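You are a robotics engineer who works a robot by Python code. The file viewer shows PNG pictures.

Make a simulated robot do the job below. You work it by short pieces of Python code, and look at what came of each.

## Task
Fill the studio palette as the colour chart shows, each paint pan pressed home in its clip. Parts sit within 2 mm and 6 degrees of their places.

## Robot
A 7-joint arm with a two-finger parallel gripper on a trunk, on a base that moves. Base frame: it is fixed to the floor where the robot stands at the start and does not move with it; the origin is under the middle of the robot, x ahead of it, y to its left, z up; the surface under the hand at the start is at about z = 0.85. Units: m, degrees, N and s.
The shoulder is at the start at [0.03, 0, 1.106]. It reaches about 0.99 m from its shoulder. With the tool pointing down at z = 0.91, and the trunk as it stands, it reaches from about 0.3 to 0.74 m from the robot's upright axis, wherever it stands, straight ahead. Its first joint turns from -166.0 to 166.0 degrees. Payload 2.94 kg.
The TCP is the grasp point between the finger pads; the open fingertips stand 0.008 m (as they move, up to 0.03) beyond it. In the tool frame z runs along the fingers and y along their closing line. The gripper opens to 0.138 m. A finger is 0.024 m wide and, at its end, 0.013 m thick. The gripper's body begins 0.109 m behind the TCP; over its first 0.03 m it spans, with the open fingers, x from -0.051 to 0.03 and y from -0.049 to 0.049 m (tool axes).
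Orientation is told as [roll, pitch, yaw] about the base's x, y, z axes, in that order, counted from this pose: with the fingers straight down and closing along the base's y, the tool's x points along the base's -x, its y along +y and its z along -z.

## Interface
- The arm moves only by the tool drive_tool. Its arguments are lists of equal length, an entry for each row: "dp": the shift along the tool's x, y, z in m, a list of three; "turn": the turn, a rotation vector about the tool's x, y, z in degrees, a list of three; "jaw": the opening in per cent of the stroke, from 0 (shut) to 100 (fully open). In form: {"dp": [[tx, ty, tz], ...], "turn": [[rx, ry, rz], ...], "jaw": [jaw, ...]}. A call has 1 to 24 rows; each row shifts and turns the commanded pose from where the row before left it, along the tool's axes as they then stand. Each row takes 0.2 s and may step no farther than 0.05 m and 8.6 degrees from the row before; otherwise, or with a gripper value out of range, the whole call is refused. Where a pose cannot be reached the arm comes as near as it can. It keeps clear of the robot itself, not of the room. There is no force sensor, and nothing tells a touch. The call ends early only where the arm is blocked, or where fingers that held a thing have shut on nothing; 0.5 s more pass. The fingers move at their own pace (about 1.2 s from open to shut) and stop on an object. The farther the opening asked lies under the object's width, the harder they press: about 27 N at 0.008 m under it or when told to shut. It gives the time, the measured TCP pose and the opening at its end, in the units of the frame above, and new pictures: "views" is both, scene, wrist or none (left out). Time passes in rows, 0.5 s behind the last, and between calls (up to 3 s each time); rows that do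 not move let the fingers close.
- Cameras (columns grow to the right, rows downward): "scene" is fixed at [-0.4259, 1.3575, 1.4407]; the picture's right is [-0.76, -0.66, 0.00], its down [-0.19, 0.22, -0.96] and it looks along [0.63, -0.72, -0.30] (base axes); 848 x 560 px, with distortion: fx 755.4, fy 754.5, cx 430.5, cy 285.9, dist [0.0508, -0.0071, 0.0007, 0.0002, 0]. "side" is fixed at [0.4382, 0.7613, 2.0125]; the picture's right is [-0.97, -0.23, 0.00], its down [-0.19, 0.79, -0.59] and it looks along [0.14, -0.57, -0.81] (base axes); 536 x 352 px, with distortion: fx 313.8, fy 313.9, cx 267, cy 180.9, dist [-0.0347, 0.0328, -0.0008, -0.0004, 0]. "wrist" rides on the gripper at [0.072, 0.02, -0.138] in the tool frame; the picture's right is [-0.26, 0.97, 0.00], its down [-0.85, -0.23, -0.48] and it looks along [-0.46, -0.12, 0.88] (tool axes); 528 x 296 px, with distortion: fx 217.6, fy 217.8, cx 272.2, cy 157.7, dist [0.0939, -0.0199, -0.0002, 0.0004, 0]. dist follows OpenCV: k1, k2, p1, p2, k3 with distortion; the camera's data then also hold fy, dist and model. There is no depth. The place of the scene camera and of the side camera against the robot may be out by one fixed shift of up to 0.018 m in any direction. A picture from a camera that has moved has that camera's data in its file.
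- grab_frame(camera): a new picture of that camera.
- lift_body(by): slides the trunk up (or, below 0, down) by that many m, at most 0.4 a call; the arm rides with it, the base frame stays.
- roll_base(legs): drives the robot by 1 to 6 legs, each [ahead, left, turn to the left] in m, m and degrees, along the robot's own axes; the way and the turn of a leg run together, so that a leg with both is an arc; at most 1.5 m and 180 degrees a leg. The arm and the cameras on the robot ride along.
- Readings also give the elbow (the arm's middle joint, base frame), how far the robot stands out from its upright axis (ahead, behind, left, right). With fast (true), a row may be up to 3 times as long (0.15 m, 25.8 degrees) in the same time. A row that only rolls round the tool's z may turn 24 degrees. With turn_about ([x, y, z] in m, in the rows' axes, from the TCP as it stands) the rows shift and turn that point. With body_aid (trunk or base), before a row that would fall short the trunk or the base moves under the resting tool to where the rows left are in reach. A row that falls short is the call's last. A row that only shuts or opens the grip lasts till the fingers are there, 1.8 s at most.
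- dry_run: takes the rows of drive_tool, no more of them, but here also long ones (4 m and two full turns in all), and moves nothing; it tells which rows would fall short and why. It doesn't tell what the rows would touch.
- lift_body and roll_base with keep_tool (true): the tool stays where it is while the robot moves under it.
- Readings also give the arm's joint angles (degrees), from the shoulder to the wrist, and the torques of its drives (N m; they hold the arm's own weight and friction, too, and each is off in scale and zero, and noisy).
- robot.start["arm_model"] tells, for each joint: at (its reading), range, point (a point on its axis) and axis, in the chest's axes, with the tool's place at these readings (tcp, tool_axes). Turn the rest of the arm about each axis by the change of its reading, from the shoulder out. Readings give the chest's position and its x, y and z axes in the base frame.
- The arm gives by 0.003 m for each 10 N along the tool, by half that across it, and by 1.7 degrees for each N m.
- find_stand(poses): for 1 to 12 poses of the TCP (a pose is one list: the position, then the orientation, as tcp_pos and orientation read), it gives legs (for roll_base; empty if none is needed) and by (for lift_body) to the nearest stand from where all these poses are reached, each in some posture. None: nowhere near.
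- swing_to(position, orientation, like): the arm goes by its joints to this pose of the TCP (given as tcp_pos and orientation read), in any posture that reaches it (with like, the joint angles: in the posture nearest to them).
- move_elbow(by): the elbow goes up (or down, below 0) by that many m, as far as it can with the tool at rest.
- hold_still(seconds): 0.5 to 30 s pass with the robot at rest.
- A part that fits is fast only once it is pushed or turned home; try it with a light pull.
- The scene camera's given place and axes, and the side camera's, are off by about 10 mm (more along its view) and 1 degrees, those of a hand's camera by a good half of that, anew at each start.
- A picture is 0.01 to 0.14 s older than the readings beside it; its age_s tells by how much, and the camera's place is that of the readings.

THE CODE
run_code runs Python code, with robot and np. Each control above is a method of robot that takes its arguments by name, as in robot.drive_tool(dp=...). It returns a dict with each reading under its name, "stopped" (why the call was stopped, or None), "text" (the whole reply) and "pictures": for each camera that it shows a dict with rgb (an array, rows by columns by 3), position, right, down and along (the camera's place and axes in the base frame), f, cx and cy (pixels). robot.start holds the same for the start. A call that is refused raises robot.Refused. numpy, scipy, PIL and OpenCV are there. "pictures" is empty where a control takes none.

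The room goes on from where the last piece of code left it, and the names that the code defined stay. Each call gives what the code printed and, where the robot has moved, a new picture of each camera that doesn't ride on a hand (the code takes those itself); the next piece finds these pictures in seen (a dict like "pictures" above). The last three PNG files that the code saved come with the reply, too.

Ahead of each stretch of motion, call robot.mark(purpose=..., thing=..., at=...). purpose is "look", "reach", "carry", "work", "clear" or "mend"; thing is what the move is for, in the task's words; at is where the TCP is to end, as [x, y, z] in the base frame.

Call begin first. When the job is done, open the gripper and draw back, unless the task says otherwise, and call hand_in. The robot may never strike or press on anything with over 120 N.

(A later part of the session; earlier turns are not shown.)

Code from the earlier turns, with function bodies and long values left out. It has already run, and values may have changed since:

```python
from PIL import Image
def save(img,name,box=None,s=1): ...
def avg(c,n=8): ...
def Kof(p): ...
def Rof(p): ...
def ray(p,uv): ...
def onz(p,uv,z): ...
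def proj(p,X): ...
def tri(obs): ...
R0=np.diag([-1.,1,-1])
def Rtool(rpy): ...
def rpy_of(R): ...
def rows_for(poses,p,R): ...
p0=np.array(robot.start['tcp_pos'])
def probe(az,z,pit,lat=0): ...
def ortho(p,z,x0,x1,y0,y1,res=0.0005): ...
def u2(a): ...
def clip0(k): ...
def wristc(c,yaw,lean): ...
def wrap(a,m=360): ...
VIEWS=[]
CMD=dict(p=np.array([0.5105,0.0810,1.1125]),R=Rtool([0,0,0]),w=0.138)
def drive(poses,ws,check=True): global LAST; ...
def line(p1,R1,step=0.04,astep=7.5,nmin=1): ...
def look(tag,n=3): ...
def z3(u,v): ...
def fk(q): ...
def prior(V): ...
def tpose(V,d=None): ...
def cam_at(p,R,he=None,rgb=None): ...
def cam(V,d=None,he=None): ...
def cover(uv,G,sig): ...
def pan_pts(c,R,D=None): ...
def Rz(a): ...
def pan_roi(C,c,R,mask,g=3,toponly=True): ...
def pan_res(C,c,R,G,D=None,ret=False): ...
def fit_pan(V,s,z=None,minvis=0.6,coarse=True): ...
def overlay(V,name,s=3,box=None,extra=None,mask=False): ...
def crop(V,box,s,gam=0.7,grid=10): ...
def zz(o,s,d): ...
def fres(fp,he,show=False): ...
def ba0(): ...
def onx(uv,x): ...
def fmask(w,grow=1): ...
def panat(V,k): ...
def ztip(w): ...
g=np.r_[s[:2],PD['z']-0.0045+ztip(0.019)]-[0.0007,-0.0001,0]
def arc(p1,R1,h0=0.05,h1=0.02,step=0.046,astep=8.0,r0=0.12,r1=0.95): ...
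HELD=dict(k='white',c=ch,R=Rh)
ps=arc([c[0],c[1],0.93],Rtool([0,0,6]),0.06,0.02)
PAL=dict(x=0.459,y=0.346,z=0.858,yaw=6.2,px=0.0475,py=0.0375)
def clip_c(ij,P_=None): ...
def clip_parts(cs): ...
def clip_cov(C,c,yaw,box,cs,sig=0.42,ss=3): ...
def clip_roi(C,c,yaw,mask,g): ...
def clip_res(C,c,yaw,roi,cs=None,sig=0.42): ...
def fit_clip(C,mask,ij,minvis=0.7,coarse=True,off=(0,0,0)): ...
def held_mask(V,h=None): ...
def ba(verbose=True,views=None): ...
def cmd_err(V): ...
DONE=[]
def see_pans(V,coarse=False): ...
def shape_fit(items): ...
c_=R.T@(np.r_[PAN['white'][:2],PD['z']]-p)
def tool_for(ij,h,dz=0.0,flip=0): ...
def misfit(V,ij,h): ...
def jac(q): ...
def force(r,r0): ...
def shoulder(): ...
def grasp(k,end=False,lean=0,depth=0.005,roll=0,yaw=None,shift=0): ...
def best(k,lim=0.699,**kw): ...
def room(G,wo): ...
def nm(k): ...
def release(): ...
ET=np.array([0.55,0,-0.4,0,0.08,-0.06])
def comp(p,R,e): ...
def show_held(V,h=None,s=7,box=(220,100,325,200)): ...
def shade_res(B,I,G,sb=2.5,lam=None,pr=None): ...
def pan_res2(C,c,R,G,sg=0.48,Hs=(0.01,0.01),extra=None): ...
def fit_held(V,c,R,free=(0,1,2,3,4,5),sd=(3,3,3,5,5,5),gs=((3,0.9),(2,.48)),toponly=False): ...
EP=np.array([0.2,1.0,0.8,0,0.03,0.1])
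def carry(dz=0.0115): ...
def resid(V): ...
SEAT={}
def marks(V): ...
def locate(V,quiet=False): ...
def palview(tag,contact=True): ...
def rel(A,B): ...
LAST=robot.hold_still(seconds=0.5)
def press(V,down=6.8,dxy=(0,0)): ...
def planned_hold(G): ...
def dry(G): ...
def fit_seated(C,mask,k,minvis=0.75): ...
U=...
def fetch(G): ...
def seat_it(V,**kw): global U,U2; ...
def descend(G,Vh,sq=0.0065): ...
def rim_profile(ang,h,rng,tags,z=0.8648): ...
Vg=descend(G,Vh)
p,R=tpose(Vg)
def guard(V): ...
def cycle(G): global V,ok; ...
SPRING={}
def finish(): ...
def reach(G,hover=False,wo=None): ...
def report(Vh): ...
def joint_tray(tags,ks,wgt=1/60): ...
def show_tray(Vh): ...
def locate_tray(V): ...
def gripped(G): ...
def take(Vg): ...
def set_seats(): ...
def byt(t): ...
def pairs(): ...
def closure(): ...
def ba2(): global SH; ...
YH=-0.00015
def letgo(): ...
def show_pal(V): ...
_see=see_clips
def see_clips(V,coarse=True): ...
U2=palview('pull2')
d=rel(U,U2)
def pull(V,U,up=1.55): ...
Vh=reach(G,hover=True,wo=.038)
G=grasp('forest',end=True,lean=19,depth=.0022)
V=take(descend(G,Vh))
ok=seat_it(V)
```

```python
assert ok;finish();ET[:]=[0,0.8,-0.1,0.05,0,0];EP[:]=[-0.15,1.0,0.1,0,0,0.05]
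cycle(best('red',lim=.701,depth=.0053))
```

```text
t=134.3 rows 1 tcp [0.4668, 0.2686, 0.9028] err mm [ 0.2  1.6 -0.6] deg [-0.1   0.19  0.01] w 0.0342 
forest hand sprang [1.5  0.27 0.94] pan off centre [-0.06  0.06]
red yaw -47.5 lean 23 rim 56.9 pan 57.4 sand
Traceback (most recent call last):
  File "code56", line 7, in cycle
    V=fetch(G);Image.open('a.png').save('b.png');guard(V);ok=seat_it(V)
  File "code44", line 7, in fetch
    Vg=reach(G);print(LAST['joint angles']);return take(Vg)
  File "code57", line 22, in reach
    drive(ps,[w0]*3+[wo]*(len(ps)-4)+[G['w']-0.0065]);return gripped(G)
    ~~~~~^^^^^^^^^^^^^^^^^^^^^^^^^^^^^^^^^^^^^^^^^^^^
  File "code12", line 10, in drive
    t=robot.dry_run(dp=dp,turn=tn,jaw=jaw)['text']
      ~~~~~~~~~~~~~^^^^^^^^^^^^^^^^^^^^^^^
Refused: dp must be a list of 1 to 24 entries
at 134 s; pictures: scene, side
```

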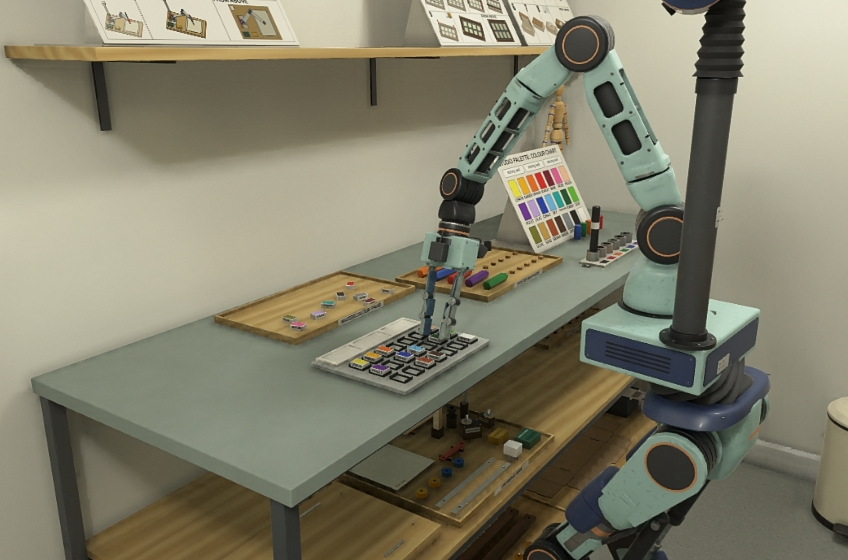

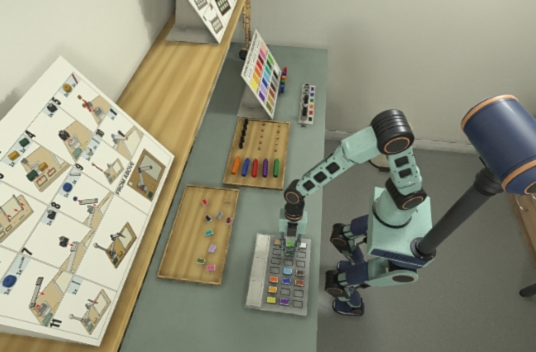

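```python
G=best('lilac',lim=.700,depth=.005);print(dry(G));cycle(G)
```

```text
every row is in reach | wrist 0.487
lilac yaw 84.6 lean 5 rim 25.0 pan 35.5 turquoise
t=138.0 rows 14 tcp [0.7616, 0.3186, 0.8931] err mm [-0.2  1.4 -0.5] deg [-0.14  0.12 -0.11] w 0.019 
grip lilac ['turquoise', 'olive'] cmd err [ 0.12  1.07 -0.03 -0.06  0.07 -0.04]
pan before closing, tool frame [ 1.1   0.07 24.99] depth 4.9
lean 4.88 held [ 1.21 -0.13 24.98] fit shift [-0.11 -0.13  0.    0.    0.   -0.22] rms 7.3
[-26.0, 68.9, -17.8, 34.8, 21.6, 76.1, -69.9]
t=141.0 rows 13 tcp [0.4506, 0.4159, 0.9069] err mm [ 0.4  2.  -0.8] deg [-0.02  0.18 -0.  ] w 0.019 
over lilac n 14/14 px 0.09 cmd err [ 1.21  2.12 -0.17 -0.05  0.22  0.05]
off seat [ 1.37  0.97 10.27] [-0.03  0.22  0.  ] q [-80.3, 37.2, -41.5, 104.2, 29.1, 46.2, 19.6]
in hand now [-0.14  0.43  0.    0.    0.   -0.85] 10.18
t=142.1 rows 5 tcp [0.4502, 0.4141, 0.8965] err mm [1.  1.3 5.8] deg [0.09 0.09 0.01] w 0.019 
press lilac n 13/13 px 0.09 cmd err [1.01 2.05 6.37 0.1  0.17 0.13]
   off seat [ 0.11  0.01 -0.23] [0.11 0.15 0.08] torques [-0.54, -7.62, -1.7, -3.17, 0.02, -0.41, 0.03]
   force [ 0.6  0.  10.2]
t=142.8 rows 3 tcp [0.4502, 0.4142, 0.8965] err mm [ 1.3  1.4 -2.3] deg [-0.01  0.08  0.1 ] w 0.019 
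pull lilac n 13/13 px 0.09 cmd err [ 1.26  2.16 -1.67 -0.02  0.14  0.11]
   off seat [ 0.11  0.05 -0.17] [-0.    0.14  0.06] torques [-1.32, -12.47, -2.78, -6.88, 0.46, -0.01, -0.03]
   moved under pull [-0.01  0.05  0.07 -0.12  0.   -0.01] force [ 1.6 -1.5 -1.2] HOLDS
at 143 s; pictures: scene, side, b.png, a.png
```

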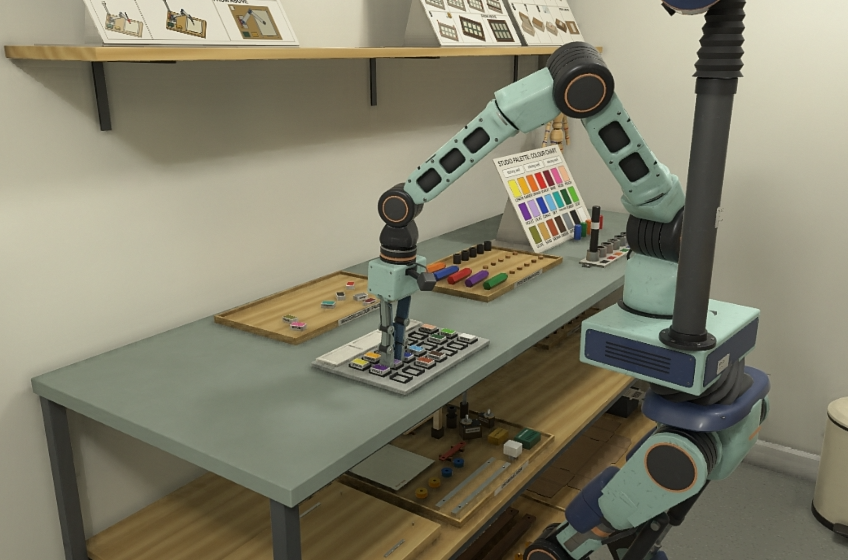

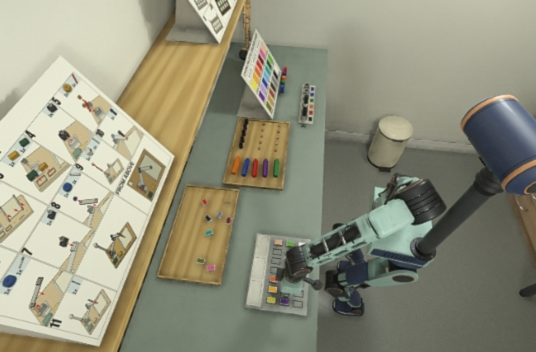

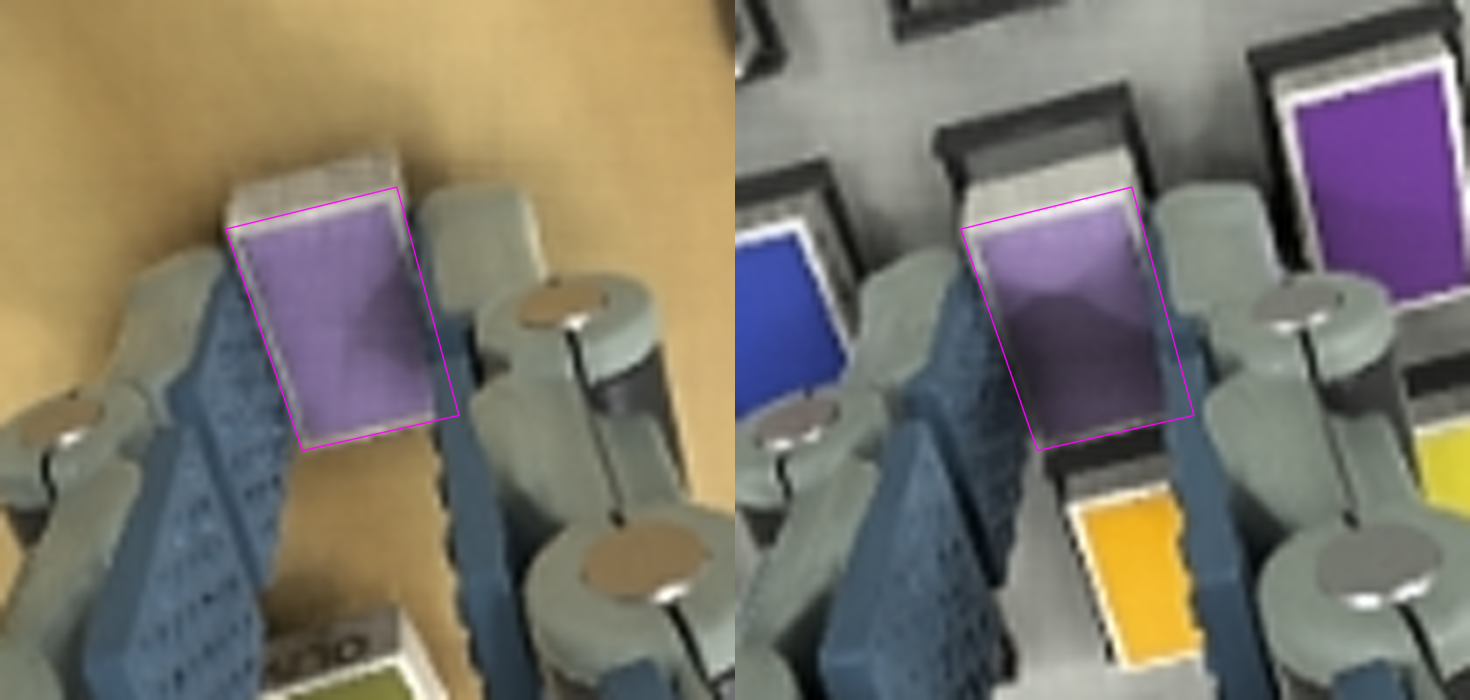

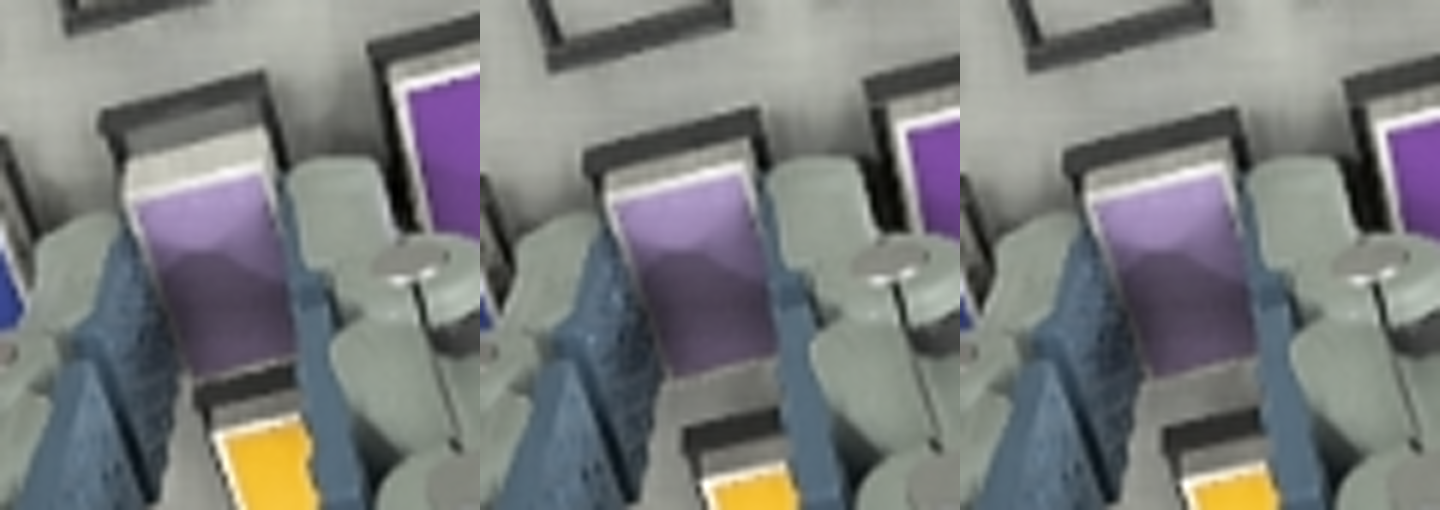

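```python
assert ok;finish();cycle(best('olive',lim=.700,depth=.0053))
```

```text
t=143.5 rows 1 tcp [0.4499, 0.4144, 0.8983] err mm [ 1.   1.6 -0.5] deg [ 0.   -0.02  0.3 ] w 0.0243 
lilac hand sprang [-0.51  0.88  1.34] pan off centre [-0.1   0.01]
olive yaw 1.4 lean 13 rim 46.1 pan 20.0 rose
t=147.4 rows 14 tcp [0.785, 0.3777, 0.893] err mm [-0.1  1.5 -1.3] deg [-0.24 -0.01 -0.18] w 0.0192 
grip olive ['red', 'grey', 'black', 'turquoise', 'rose'] cmd err [ 0.31  2.07  0.32 -0.14  0.05 -0.1 ]
pan before closing, tool frame [ 4.12 -1.18 25.81] depth 4.9
lean 12.95 held [ 3.97 -0.1  25.84] fit shift [ 0.15 -0.1   0.    0.    0.    0.27] rms 9.0
[-38.3, 72.4, -37.8, 33.7, 32.0, 68.2, 18.0]
t=150.4 rows 12 tcp [0.4002, 0.4477, 0.9068] err mm [ 1.4  1.8 -2. ] deg [-0.09 -0.06 -0.18] w 0.0192 
over olive n 11/11 px 0.04 cmd err [ 1.68  1.99 -0.79 -0.04  0.03 -0.36]
off seat [1.91 0.77 9.66] [-0.04  0.03 -0.41] q [-97.3, 36.6, -47.9, 110.5, 26.9, 37.6, 31.5]
in hand now [-0.04  0.    0.    0.    0.   -0.2 ] 9.43
t=151.5 rows 5 tcp [0.3983, 0.4461, 0.8972] err mm [0.6 1.  4.7] deg [-0.19 -0.07 -0.2 ] w 0.0192 
press olive n 11/11 px 0.04 cmd err [ 1.01  1.96  5.58 -0.07 -0.01 -0.4 ]
   off seat [ 0.08  0.03 -0.26] [-0.07  0.   -0.45] torques [-0.75, -7.67, -2.3, -3.83, 0.21, -0.42, 0.09]
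   force [1.  0.8 6.7]
t=152.2 rows 3 tcp [0.3983, 0.4462, 0.8972] err mm [ 1.4  1.2 -2.9] deg [-0.29 -0.08 -0.32] w 0.0192 
pull olive n 11/11 px 0.05 cmd err [ 1.9   2.08 -2.1  -0.2  -0.03 -0.41]
   off seat [ 0.13  0.01 -0.35] [-0.2  -0.01 -0.46] torques [-1.28, -11.63, -3.57, -8.22, 0.25, -0.38, -0.03]
   moved under pull [ 0.08 -0.02 -0.15 -0.15 -0.02 -0.01] force [ 1.3 -1.7 -3.4] HOLDS
at 152 s; pictures: scene, side, b.png, a.png
```

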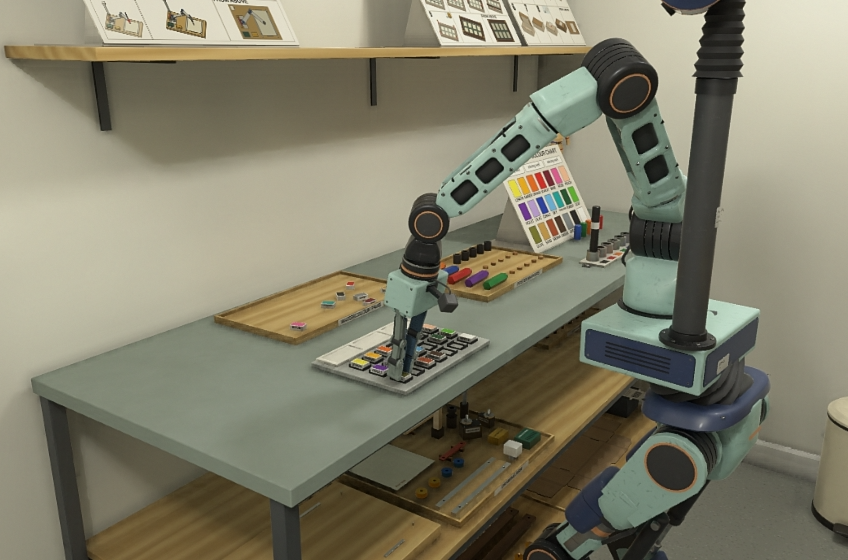

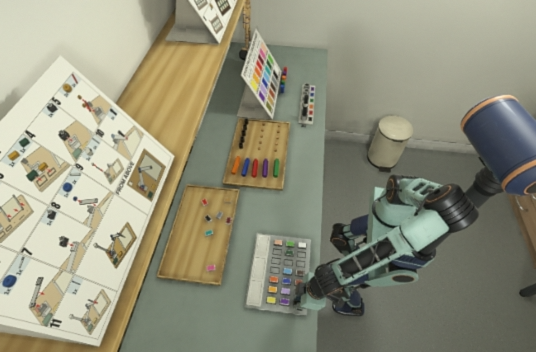

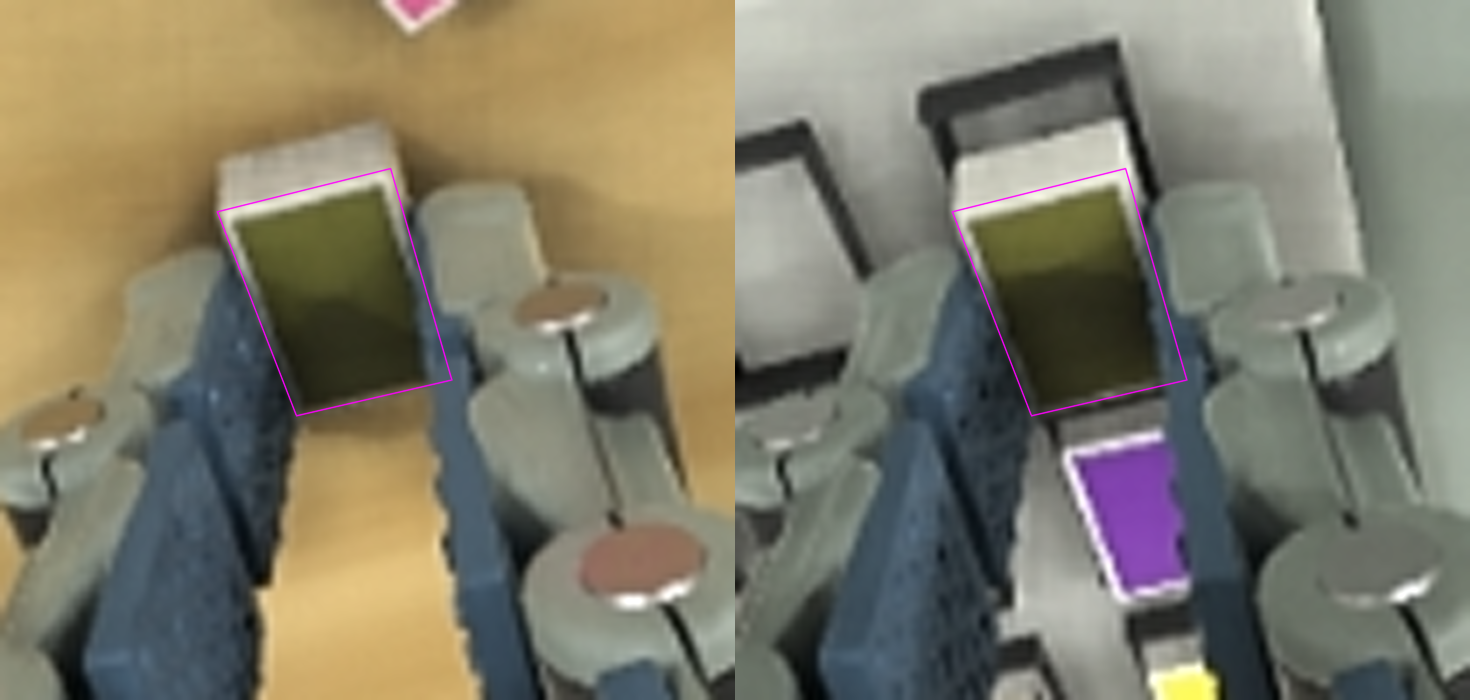

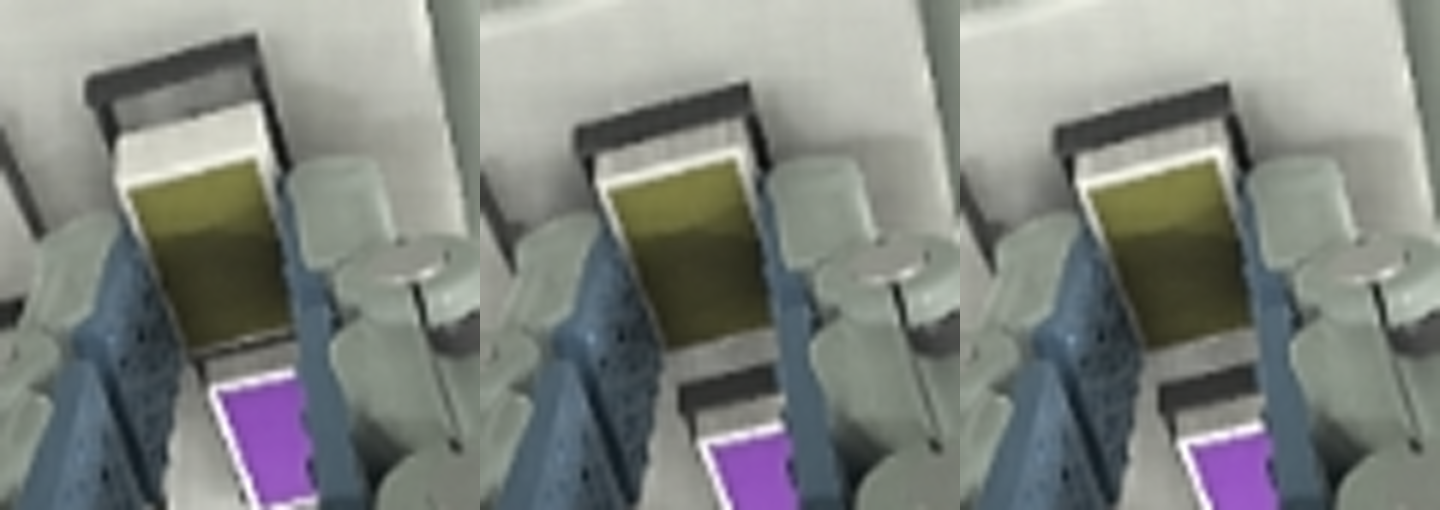

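```python
assert ok;finish();ET[:]=[0.2,1.7,0.1,0,0.05,-0.05];EP[:]=[0.6,1.7,-0.2,0,0.05,-0.05]
cycle(best('rose',lim=.700,depth=.0052))
```

```text
t=152.8 rows 1 tcp [0.3968, 0.4469, 0.9003] err mm [-0.1  1.9  0.2] deg [-0.11  0.14  0.02] w 0.0245 
olive hand sprang [-1.15  0.56  2.74] pan off centre [ 0.63 -0.14]
rose yaw 25.4 lean 5 rim 21.1 pan 99.0 
t=157.0 rows 15 tcp [0.7384, 0.3927, 0.8937] err mm [-0.4  0.4  0.5] deg [ 0.22  0.05 -0.05] w 0.0195 
grip rose ['black', 'turquoise'] cmd err [ 0.18  0.98 -0.36  0.16  0.04 -0.06]
pan before closing, tool frame [ 0.48  0.58 24.32] depth 5.7
lean 5.08 held [ 0.48 -0.   24.32] fit shift [ 0.01 -0.    0.    0.    0.    0.01] rms 7.6
[-38.3, 70.0, -32.4, 36.3, 31.6, 73.8, -6.1]
t=159.2 rows 9 tcp [0.5097, 0.2724, 0.907] err mm [-0.7  2.  -0.3] deg [ 0.11 -0.06 -0.13] w 0.0195 
over rose n 9/9 px 0.08 cmd err [ 0.5   1.52 -0.37  0.05 -0.04 -0.28]
off seat [-0.08 -0.17 10.38] [ 0.04 -0.09 -0.23] q [-65.7, 31.4, -43.4, 114.4, 30.2, 40.6, -1.0]
in hand now [ 0.05  0.35  0.    0.    0.   -1.07] 9.7
t=160.3 rows 5 tcp [0.5112, 0.2716, 0.8957] err mm [0.4 0.9 5.5] deg [ 0.22 -0.15 -0.22] w 0.0195 
press rose n 8/9 px 0.05 cmd err [ 0.36  1.4   6.13  0.15 -0.09 -0.3 ]
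   off seat [ 0.17 -0.06 -0.27] [ 0.13 -0.15 -0.25] torques [-0.42, -6.62, -1.65, -2.7, -0.03, -0.38, 0.0]
   force [ 0.5  1.4 10.1]
t=161.0 rows 3 tcp [0.5113, 0.2716, 0.8958] err mm [ 0.8  1.  -2.3] deg [ 0.11 -0.06 -0.23] w 0.0195 
pull rose n 8/9 px 0.05 cmd err [ 0.65  1.52 -1.82  0.08 -0.02 -0.28]
   off seat [ 0.19 -0.04 -0.26] [ 0.07 -0.08 -0.23] torques [0.1, -11.05, -3.56, -7.94, -0.03, -0.16, -0.05]
   moved under pull [ 0.02  0.02  0.   -0.06  0.06  0.03] force [-2.2  0.2 -1.6] HOLDS
at 161 s; pictures: scene, side, b.png, a.png
```

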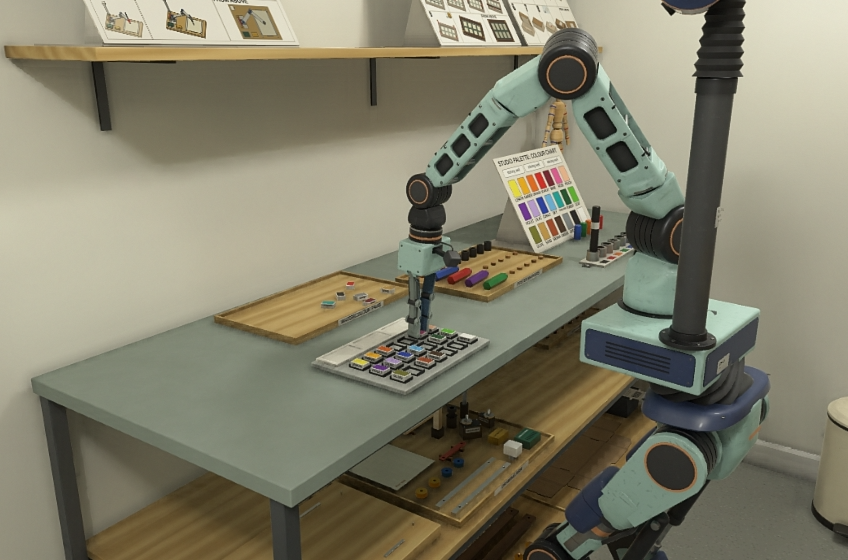

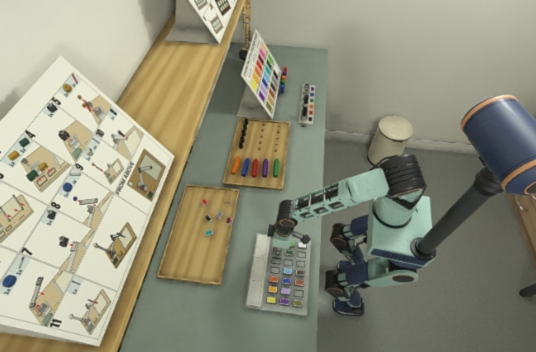

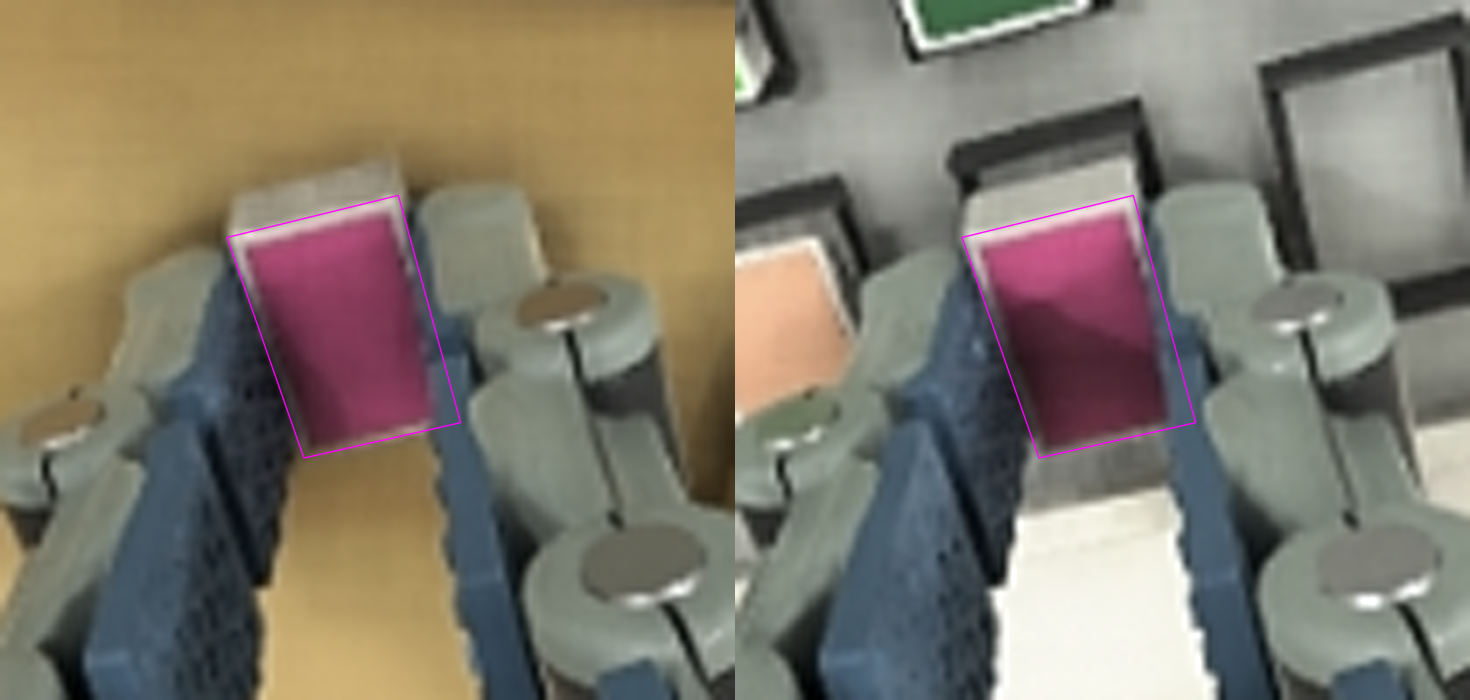

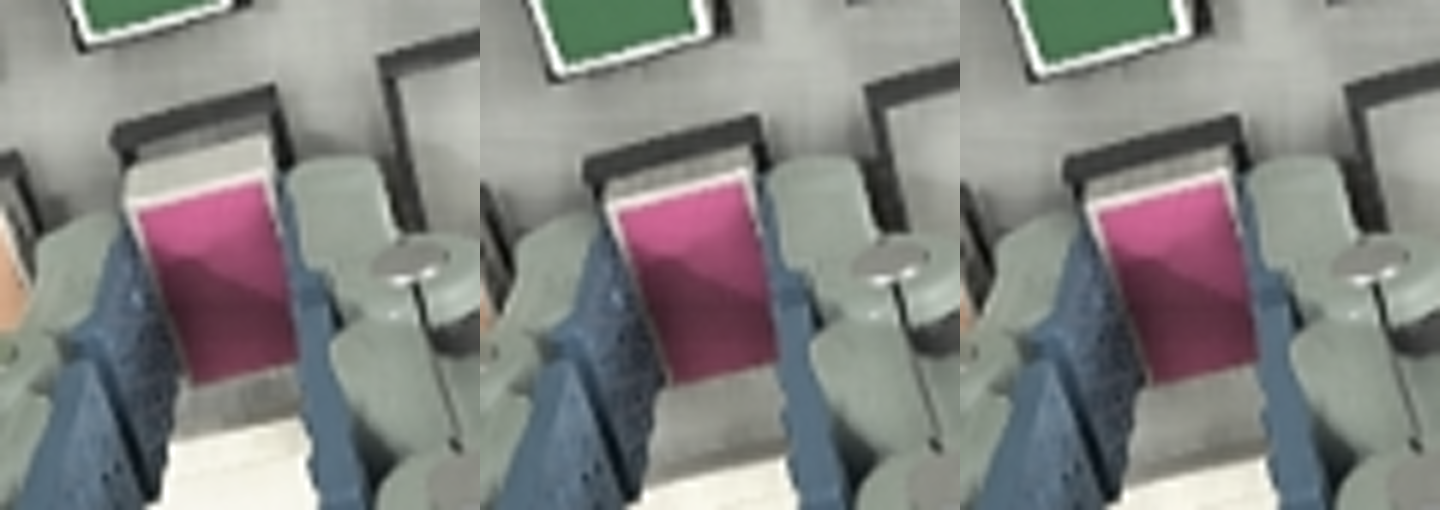

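```python
A,B=byt('pull olive')[0],byt('open olive')[0]
def seat_img(X,k,s=8,half=(40,45)):
    uv=proj(cam(X),SEAT[k])[0].astype(int);x0=int(np.clip(uv[0]-half[0],0,528-2*half[0]));y0=int(np.clip(uv[1]-half[1],0,296-2*half[1]))
    return overlay(X,None,s,(x0,y0,x0+2*half[0],y0+2*half[1]),[pan_pts(SEAT[k],Rz(PAL['yaw']))[:4]])
save(np.hstack([seat_img(A,'olive',9,(28,32)),seat_img(B,'olive',9,(28,32)),seat_img(byt('open lilac')[0],'lilac',9,(28,32))]),'a.png')
for X in (byt('press olive')[0],A,B):
    f=fit_seated(cam(X),fmask(X['width']),'olive',0.5);print(X['tag'],(Rz(PAL['yaw']).T@(f['c']-SEAT['olive'])*1e3).round(2),f['rms'],cmd_err(X).round(2))
print(proj(cam(V),SEAT['olive']))
```

```text
press olive [-0.01  0.03  0.  ] 9.460067163860932 [ 1.01  1.96  5.58 -0.07 -0.01 -0.4 ]
pull olive [-0.01  0.02  0.  ] 10.151499023228219 [ 1.9   2.08 -2.1  -0.2  -0.03 -0.41]
open olive [ 0.63 -0.14  0.  ] 11.377695437001963 [0.8  2.52 0.59 0.09 0.1  0.  ]
[[-10000. -10000.]]
at 161 s; pictures: a.png
```

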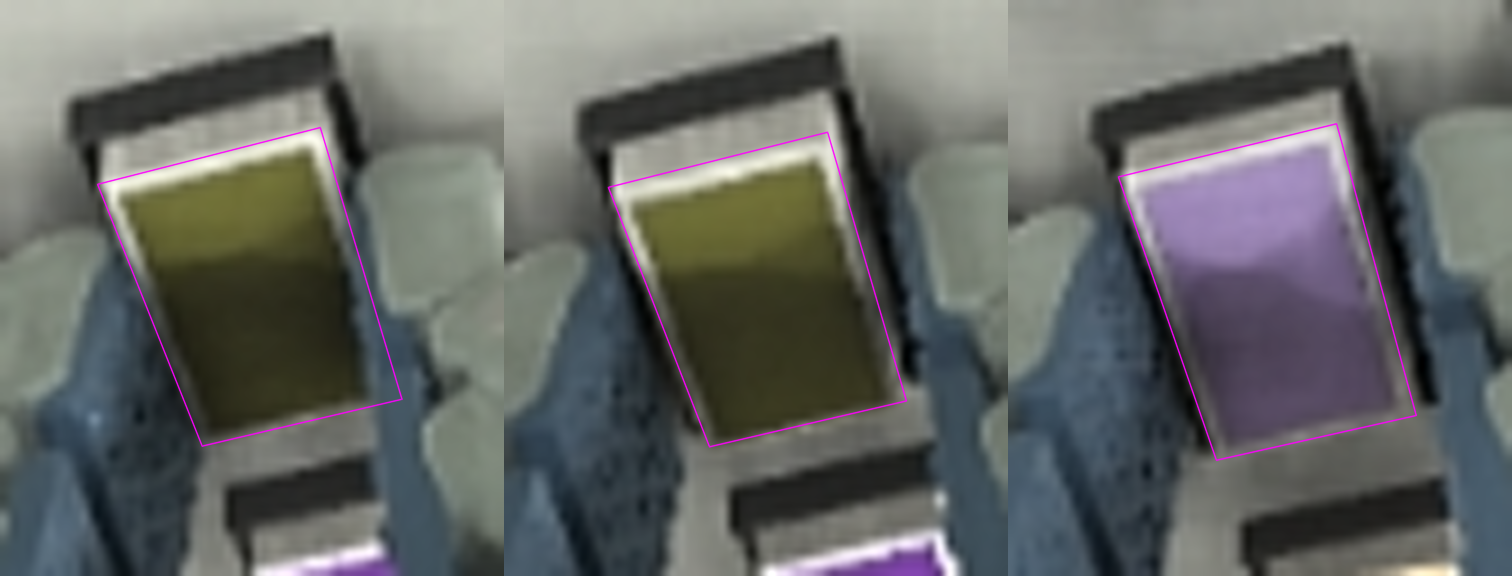

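```python
def proud(X,k):
    f=fit_seated(cam(X),fmask(X['width']),k,0.5);v=(SEAT[k]-cam(X)['position']);v=v[:2]/-v[2]
    return float((f['c']-SEAT[k])[:2]@v/(v@v)*1e3)
for X in VIEWS:
    if X['tag'].split()[0] in('after','open') and 'clip' in X:
        k=X['tag'].split()[1];X.get('seat',{}).pop(k,None);locate(X,True);print(X['tag'],'proud %.2f'%proud(X,k),'free err',cmd_err(X)[:3].round(2))
def letgo():
    h=HELD;k=h['k'];p,R=CMD['p']-h['a']*0.0009,CMD['R']
    robot.mark(purpose='clear',thing=nm(k),at=p.round(4).tolist())
    drive([(p,R),(p,R)],[CMD['w'],h['w']+(0.004 if h['G']['end'] else 0.005)])
    Va=look('open '+k);Va['mask']=held_mask(Va);see_clips(Va);locate(Va,True);d=rel(U2,Va);a,b=proud(U,k),proud(Va,k)
    print(k,'hand sprang',d[:3],'pan proud: pressed %.2f, released %.2f'%(a,b));return b
def finish():
    s=letgo();assert s<0.45,'stands proud'
    if HELD['k'] not in DONE: DONE.append(HELD['k'])
    HELD.clear()
def pull(V,U,up=1.3):
    h=HELD;ex=np.clip(0.8*(cmd_err(V)[2]+0.1),-0.7,0.6)
    p=h['seat']+Rz(PAL['yaw'])@(U['off']*[.7,.7,1])/1e3+h['a']*up/1e3+[0,0,ex/1e3];R=CMD['R']
    r=drive([(p,R)]*3,[CMD['w']]*3)
    U2=palview('pull');d=rel(U,U2);print('   moved under pull',d,'force',force(r,V['r']).round(1),'HOLDS' if d[2]<0.35 else 'LOOSE?')
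    save(np.hstack([crop(X,(232,100,312,185),6,0.85) for X in (V,U,U2)]),'a.png');U2['moved']=d;return U2
finish()
DONE.remove('olive')
R=Rtool([0,0,PAL['yaw']]);g=SEAT['olive']+[0,0,.0009-.005+ztip(.019)]
robot.mark(purpose='mend',thing=nm('olive'),at=g.round(4).tolist())
p,R=comp(g,R,np.array([0.9,2,0,0,0,-.1]));p0=CMD['p'].copy();CMD['p']=p0+[0,0,.012];pre=[(CMD['p'].copy(),CMD['R'])]
ps=pre+arc(p+[0,0,.012],R,0.02,0.02)+[(p+[0,0,.004],R),(p,R),(p,R)];CMD['p']=p0
drive(ps,[CMD['w']]*2+[0.0275]*(len(ps)-3)+[0.0125])
Vg=look('regrip olive');Vg['mask']=held_mask(Vg,dict(c=np.array([0,0,.024]),R=R0));see_clips(Vg);locate(Vg);print('proud',proud(Vg,'olive'))
p,R=tpose(Vg);c_=R.T@(SEAT['olive']+[0,0,.0009]-p);print(c_*1e3,fit_held(Vg,c_,R0,free=(0,1,5),gs=((1,.8),(0,.48)),toponly=True)[1:])
save(seat_img(Vg,'olive'),'a.png')
```

```text
after white proud 0.13 free err [-0.36  0.68 -0.4 ]
open lemon proud -0.07 free err [-0.21  1.    0.21]
after lemon proud -0.07 free err [-0.16  0.98  0.14]
after peach proud -0.04 free err [0.08 0.77 0.54]
after violet proud 0.08 free err [-0.33  0.83 -0.71]
after sky proud -0.10 free err [-0.21  0.73 -0.12]
after umber proud -0.04 free err [-0.54  1.39 -0.78]
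after amber proud 0.11 free err [-0.05  0.94 -0.81]
open cobalt proud -0.02 free err [ 0.22  0.88 -0.55]
open orange proud -0.12 free err [ 0.78  1.02 -0.2 ]
open sienna proud -0.06 free err [ 0.26  1.27 -0.21]
open leaf proud 0.14 free err [-0.36  1.57  0.12]
open forest proud 0.06 free err [ 0.7   1.71 -0.58]
open lilac proud -0.17 free err [ 0.73  3.04 -0.32]
open olive proud 0.87 free err [0.8  2.52 0.59]
t=161.7 rows 2 tcp [0.5116, 0.2718, 0.898] err mm [1.1 1.2 0.8] deg [ 0.    0.03 -0.13] w 0.0244 
rose hand sprang [ 0.27 -0.09  1.37] pan proud: pressed 0.09, released 1.30
Traceback (most recent call last):
  File "code73", line 24, in <module>
    finish()
    ~~~~~~^^
  File "code73", line 15, in finish
    s=letgo();assert s<0.45,'stands proud'
                     ^^^^^^
AssertionError: stands proud
at 162 s; pictures: scene, side
```

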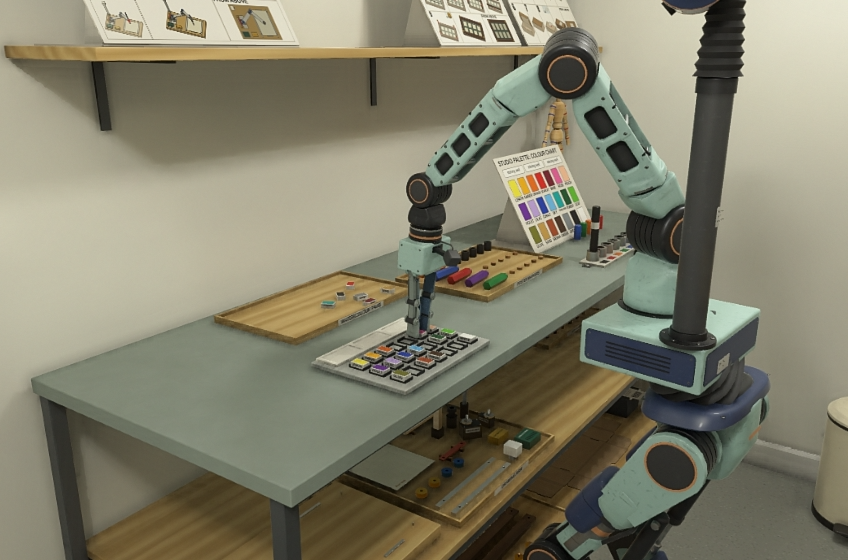

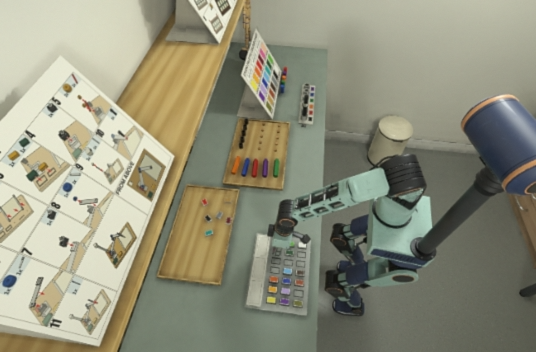

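```python
def mend_press(Vo,pr):
    global V,ok
    h=HELD;k=h['k'];p,R=tpose(Vo);c=R.T@(SEAT[k]+[0,0,pr/1e3]-p);c[1]=YH;h['c']=c;print('in hand',c*1e3)
    p,R=CMD['p'].copy(),CMD['R'];w=h['w']-0.0065
    robot.mark(purpose='mend',thing=nm(k),at=(p+[0,0,.010]).round(4).tolist())
    ps=([(p,R)] if CMD['w']>w+.001 else [])+[(p+[0,0,.004],R),(p+[0,0,.010],R)]
    drive(ps,[w]*len(ps));V=palview('over',False)
    print('in hand now',*[np.round(x,2) for x in fit_held(V,h['c'],h['R'],free=(0,1,5),gs=((1,.8),(0,.48)))[1:]]);save(show_held(V),'b.png')
    guard(V);ok=seat_it(V)
pull.__defaults__=(1.05,)
mend_press(byt('open rose')[0],1.3)
```

```text
in hand [ 0.89959983 -0.15       24.10150541]
t=162.9 rows 3 tcp [0.5099, 0.2731, 0.908] err mm [-0.6  2.5  0.8] deg [ 0.1   0.04 -0.13] w 0.0193 
over rose n 9/9 px 0.08 cmd err [-0.22  2.22  0.3   0.14 -0.04 -0.22]
   off seat [-0.99  0.77 11.15] [ 0.13 -0.1  -0.17] torques [-0.27, -9.49, -3.03, -6.47, -0.08, -0.03, 0.05]
in hand now [ 0.28  0.48  0.    0.    0.   -0.84] 10.64
t=164.0 rows 5 tcp [0.511, 0.2725, 0.8972] err mm [-0.9  2.5  7.9] deg [ 0.1   0.04 -0.13] w 0.0193 
press rose n 9/9 px 0.09 cmd err [-0.69  2.08  7.04  0.17 -0.03 -0.27]
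   off seat [-0.17 -0.07 -0.04] [ 0.16 -0.1  -0.22] torques [0.12, -6.79, -2.38, -4.13, 0.01, -1.36, 0.04]
   force [-1.6  0.4  8.5]
t=164.9 rows 3 tcp [0.511, 0.2712, 0.8984] err mm [-0.5  1.3  1. ] deg [ 0.2   0.05 -0.12] w 0.0193 
pull rose n 8/9 px 0.05 cmd err [ 0.11  1.52  0.9   0.1   0.01 -0.26]
   off seat [ 0.07 -0.79  1.93] [ 0.1  -0.05 -0.21] torques [-0.08, -10.31, -3.62, -6.86, -0.19, -0.65, 0.04]
   moved under pull [ 0.3  -0.71  1.97 -0.05  0.06  0.  ] force [-0.7  0.4 -1.8] LOOSE?
at 165 s; pictures: scene, side, b.png, a.png
```

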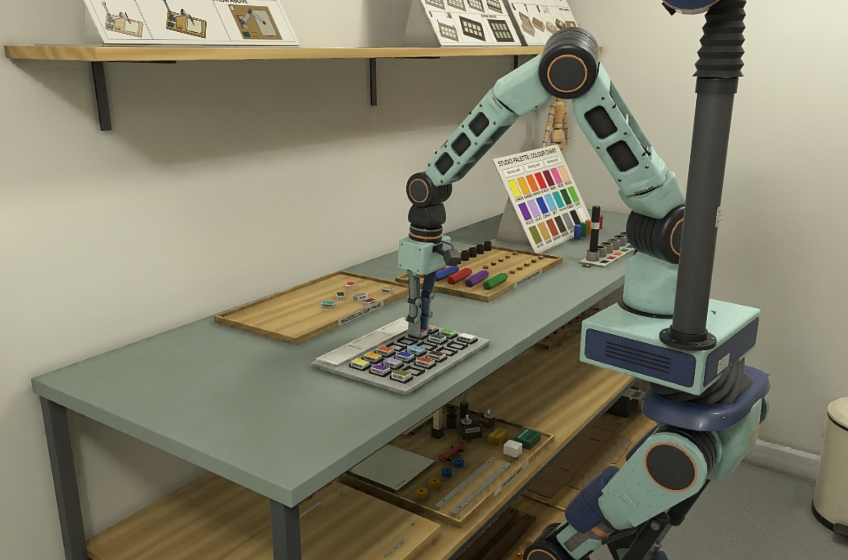

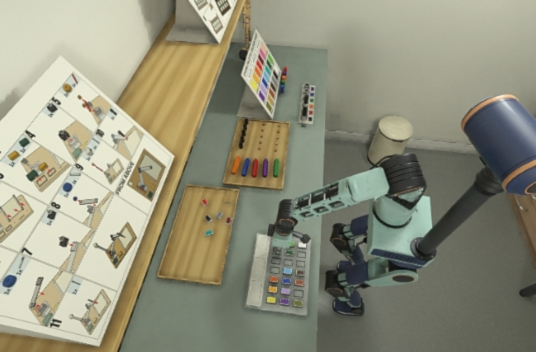

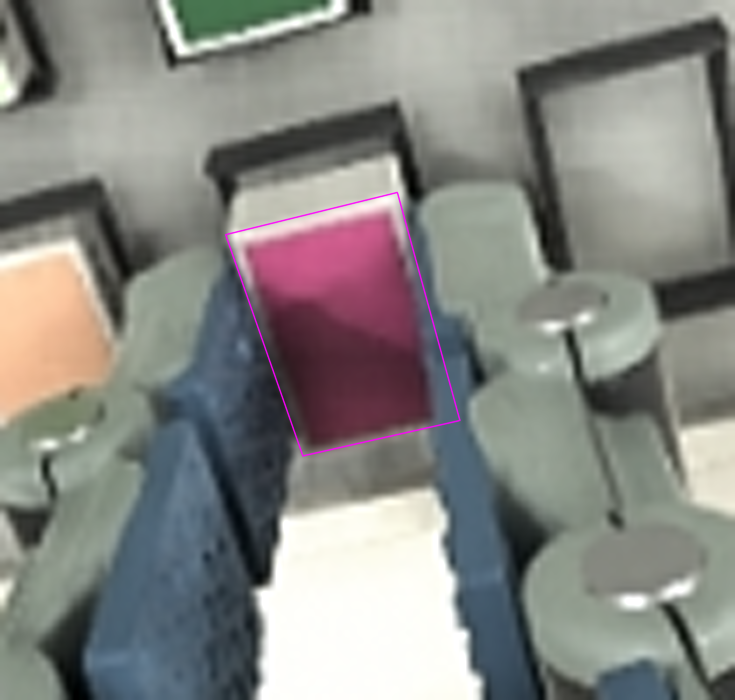

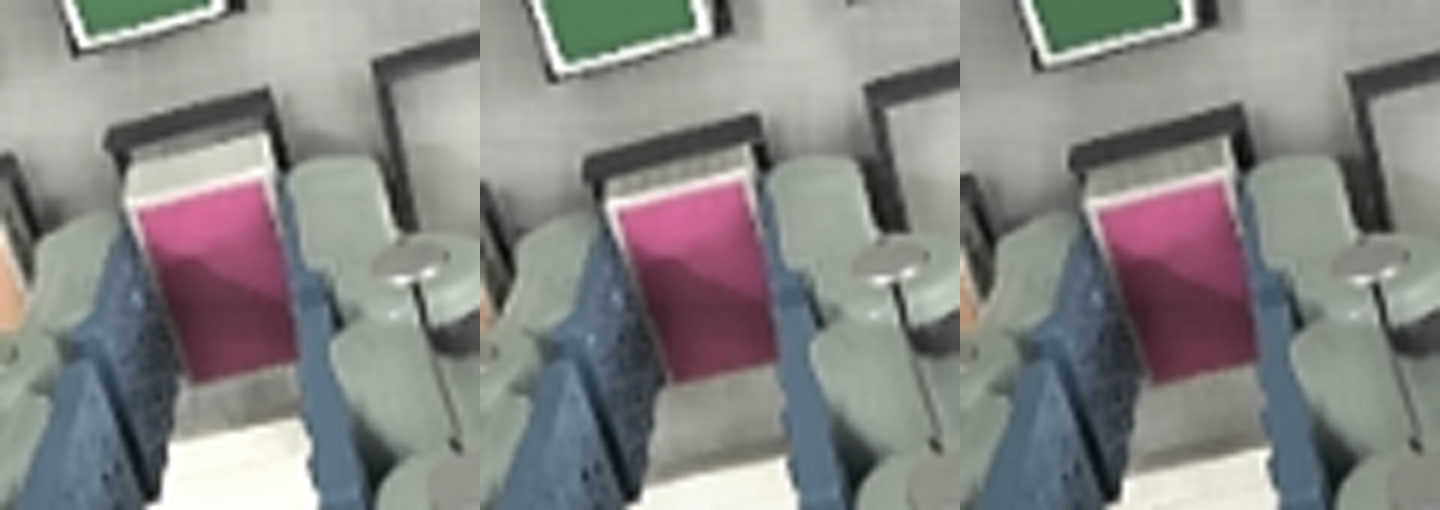

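```python
def pull(V,U,target=-0.75):
    """target: tool height against the command, mm, if the pan holds"""
    h=HELD;R=CMD['R'];base=h['seat']+Rz(PAL['yaw'])@(U['off']*[.7,.7,1])/1e3
    p=base+h['a']/h['a'][2]*(cmd_err(V)[2]-target)/1e3
    r=drive([(p-h['a']*.002,R),(p,R),(p,R),(p,R)],[CMD['w']]*4)
    U2=palview('pull');d=rel(U,U2);print('   moved under pull',d,'force',force(r,V['r']).round(1),'HOLDS' if d[2]<0.35 else 'LOOSE?')
    save(np.hstack([crop(X,(232,100,312,185),6,0.85) for X in (V,U,U2)]),'a.png');U2['moved']=d;return U2
def letgo():
    h=HELD;k=h['k'];p,R=CMD['p'].copy(),CMD['R']
    robot.mark(purpose='clear',thing=nm(k),at=p.round(4).tolist())
    drive([(p,R)],[h['w']+(0.004 if h['G']['end'] else 0.005)])
    Va=look('open '+k);Va['mask']=held_mask(Va);see_clips(Va);locate(Va,True);d=rel(U2,Va);a,b=proud(U,k),proud(Va,k);SPRING[k]=d[2]
    print(k,'hand sprang',d[:3],'free err',cmd_err(Va)[:3].round(2),'pan proud: pressed %.2f, released %.2f'%(a,b));return b
p,R=CMD['p'].copy(),CMD['R']
robot.mark(purpose='mend',thing=nm('rose'),at=(p+[0,0,.0115]).round(4).tolist())
drive([(p+[0,0,.005],R),(p+[0,0,.0115],R)],[CMD['w']]*2);V=palview('over',False)
U=press(V);assert abs(U['off'][2])<0.7;U2=pull(V,U,-0.35)
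if U2['moved'][2]<0.35: finish()
```

```text
t=165.8 rows 2 tcp [0.5115, 0.2702, 0.9096] err mm [0.  0.3 0.7] deg [ 0.11 -0.06 -0.13] w 0.0193 
over rose n 8/9 px 0.04 cmd err [ 0.84  1.38  0.23  0.12 -0.06 -0.26]
   off seat [ 0.82 -1.   12.75] [ 0.11 -0.13 -0.21] torques [-0.75, -10.06, -2.98, -6.93, -0.17, 0.0, 0.1]
t=166.9 rows 5 tcp [0.5099, 0.2721, 0.8964] err mm [-0.9  1.3  7. ] deg [ 0.23 -0.24 -0.22] w 0.0193 
press rose n 8/9 px 0.05 cmd err [ 0.32  1.26  6.91  0.17 -0.19 -0.27]
   off seat [-0.17 -0.05 -0.09] [ 0.15 -0.26 -0.22] torques [-0.49, -6.14, -1.5, -2.1, -0.08, -0.27, 0.05]
   force [ 2.2  1.8 10.2]
t=167.8 rows 4 tcp [0.5099, 0.2721, 0.8965] err mm [-0.5  1.4 -0.1] deg [ 0.12 -0.16 -0.13] w 0.0193 
pull rose n 8/9 px 0.06 cmd err [ 0.82  1.39 -0.33  0.1  -0.11 -0.26]
   off seat [-0.15 -0.04 -0.07] [ 0.08 -0.17 -0.21] torques [0.11, -10.43, -2.95, -6.89, -0.07, 0.1, -0.05]
   moved under pull [ 0.02  0.02  0.02 -0.08  0.07  0.01] force [ 0.1  0.8 -1. ] HOLDS
t=168.4 rows 1 tcp [0.5109, 0.2715, 0.8975] err mm [0.5 0.8 0.9] deg [ 0.22 -0.15 -0.12] w 0.0244 
rose hand sprang [0.05 0.01 1.28] free err [0.85 1.36 0.93] pan proud: pressed 0.17, released 0.06
at 168 s; pictures: scene, side, a.png
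```

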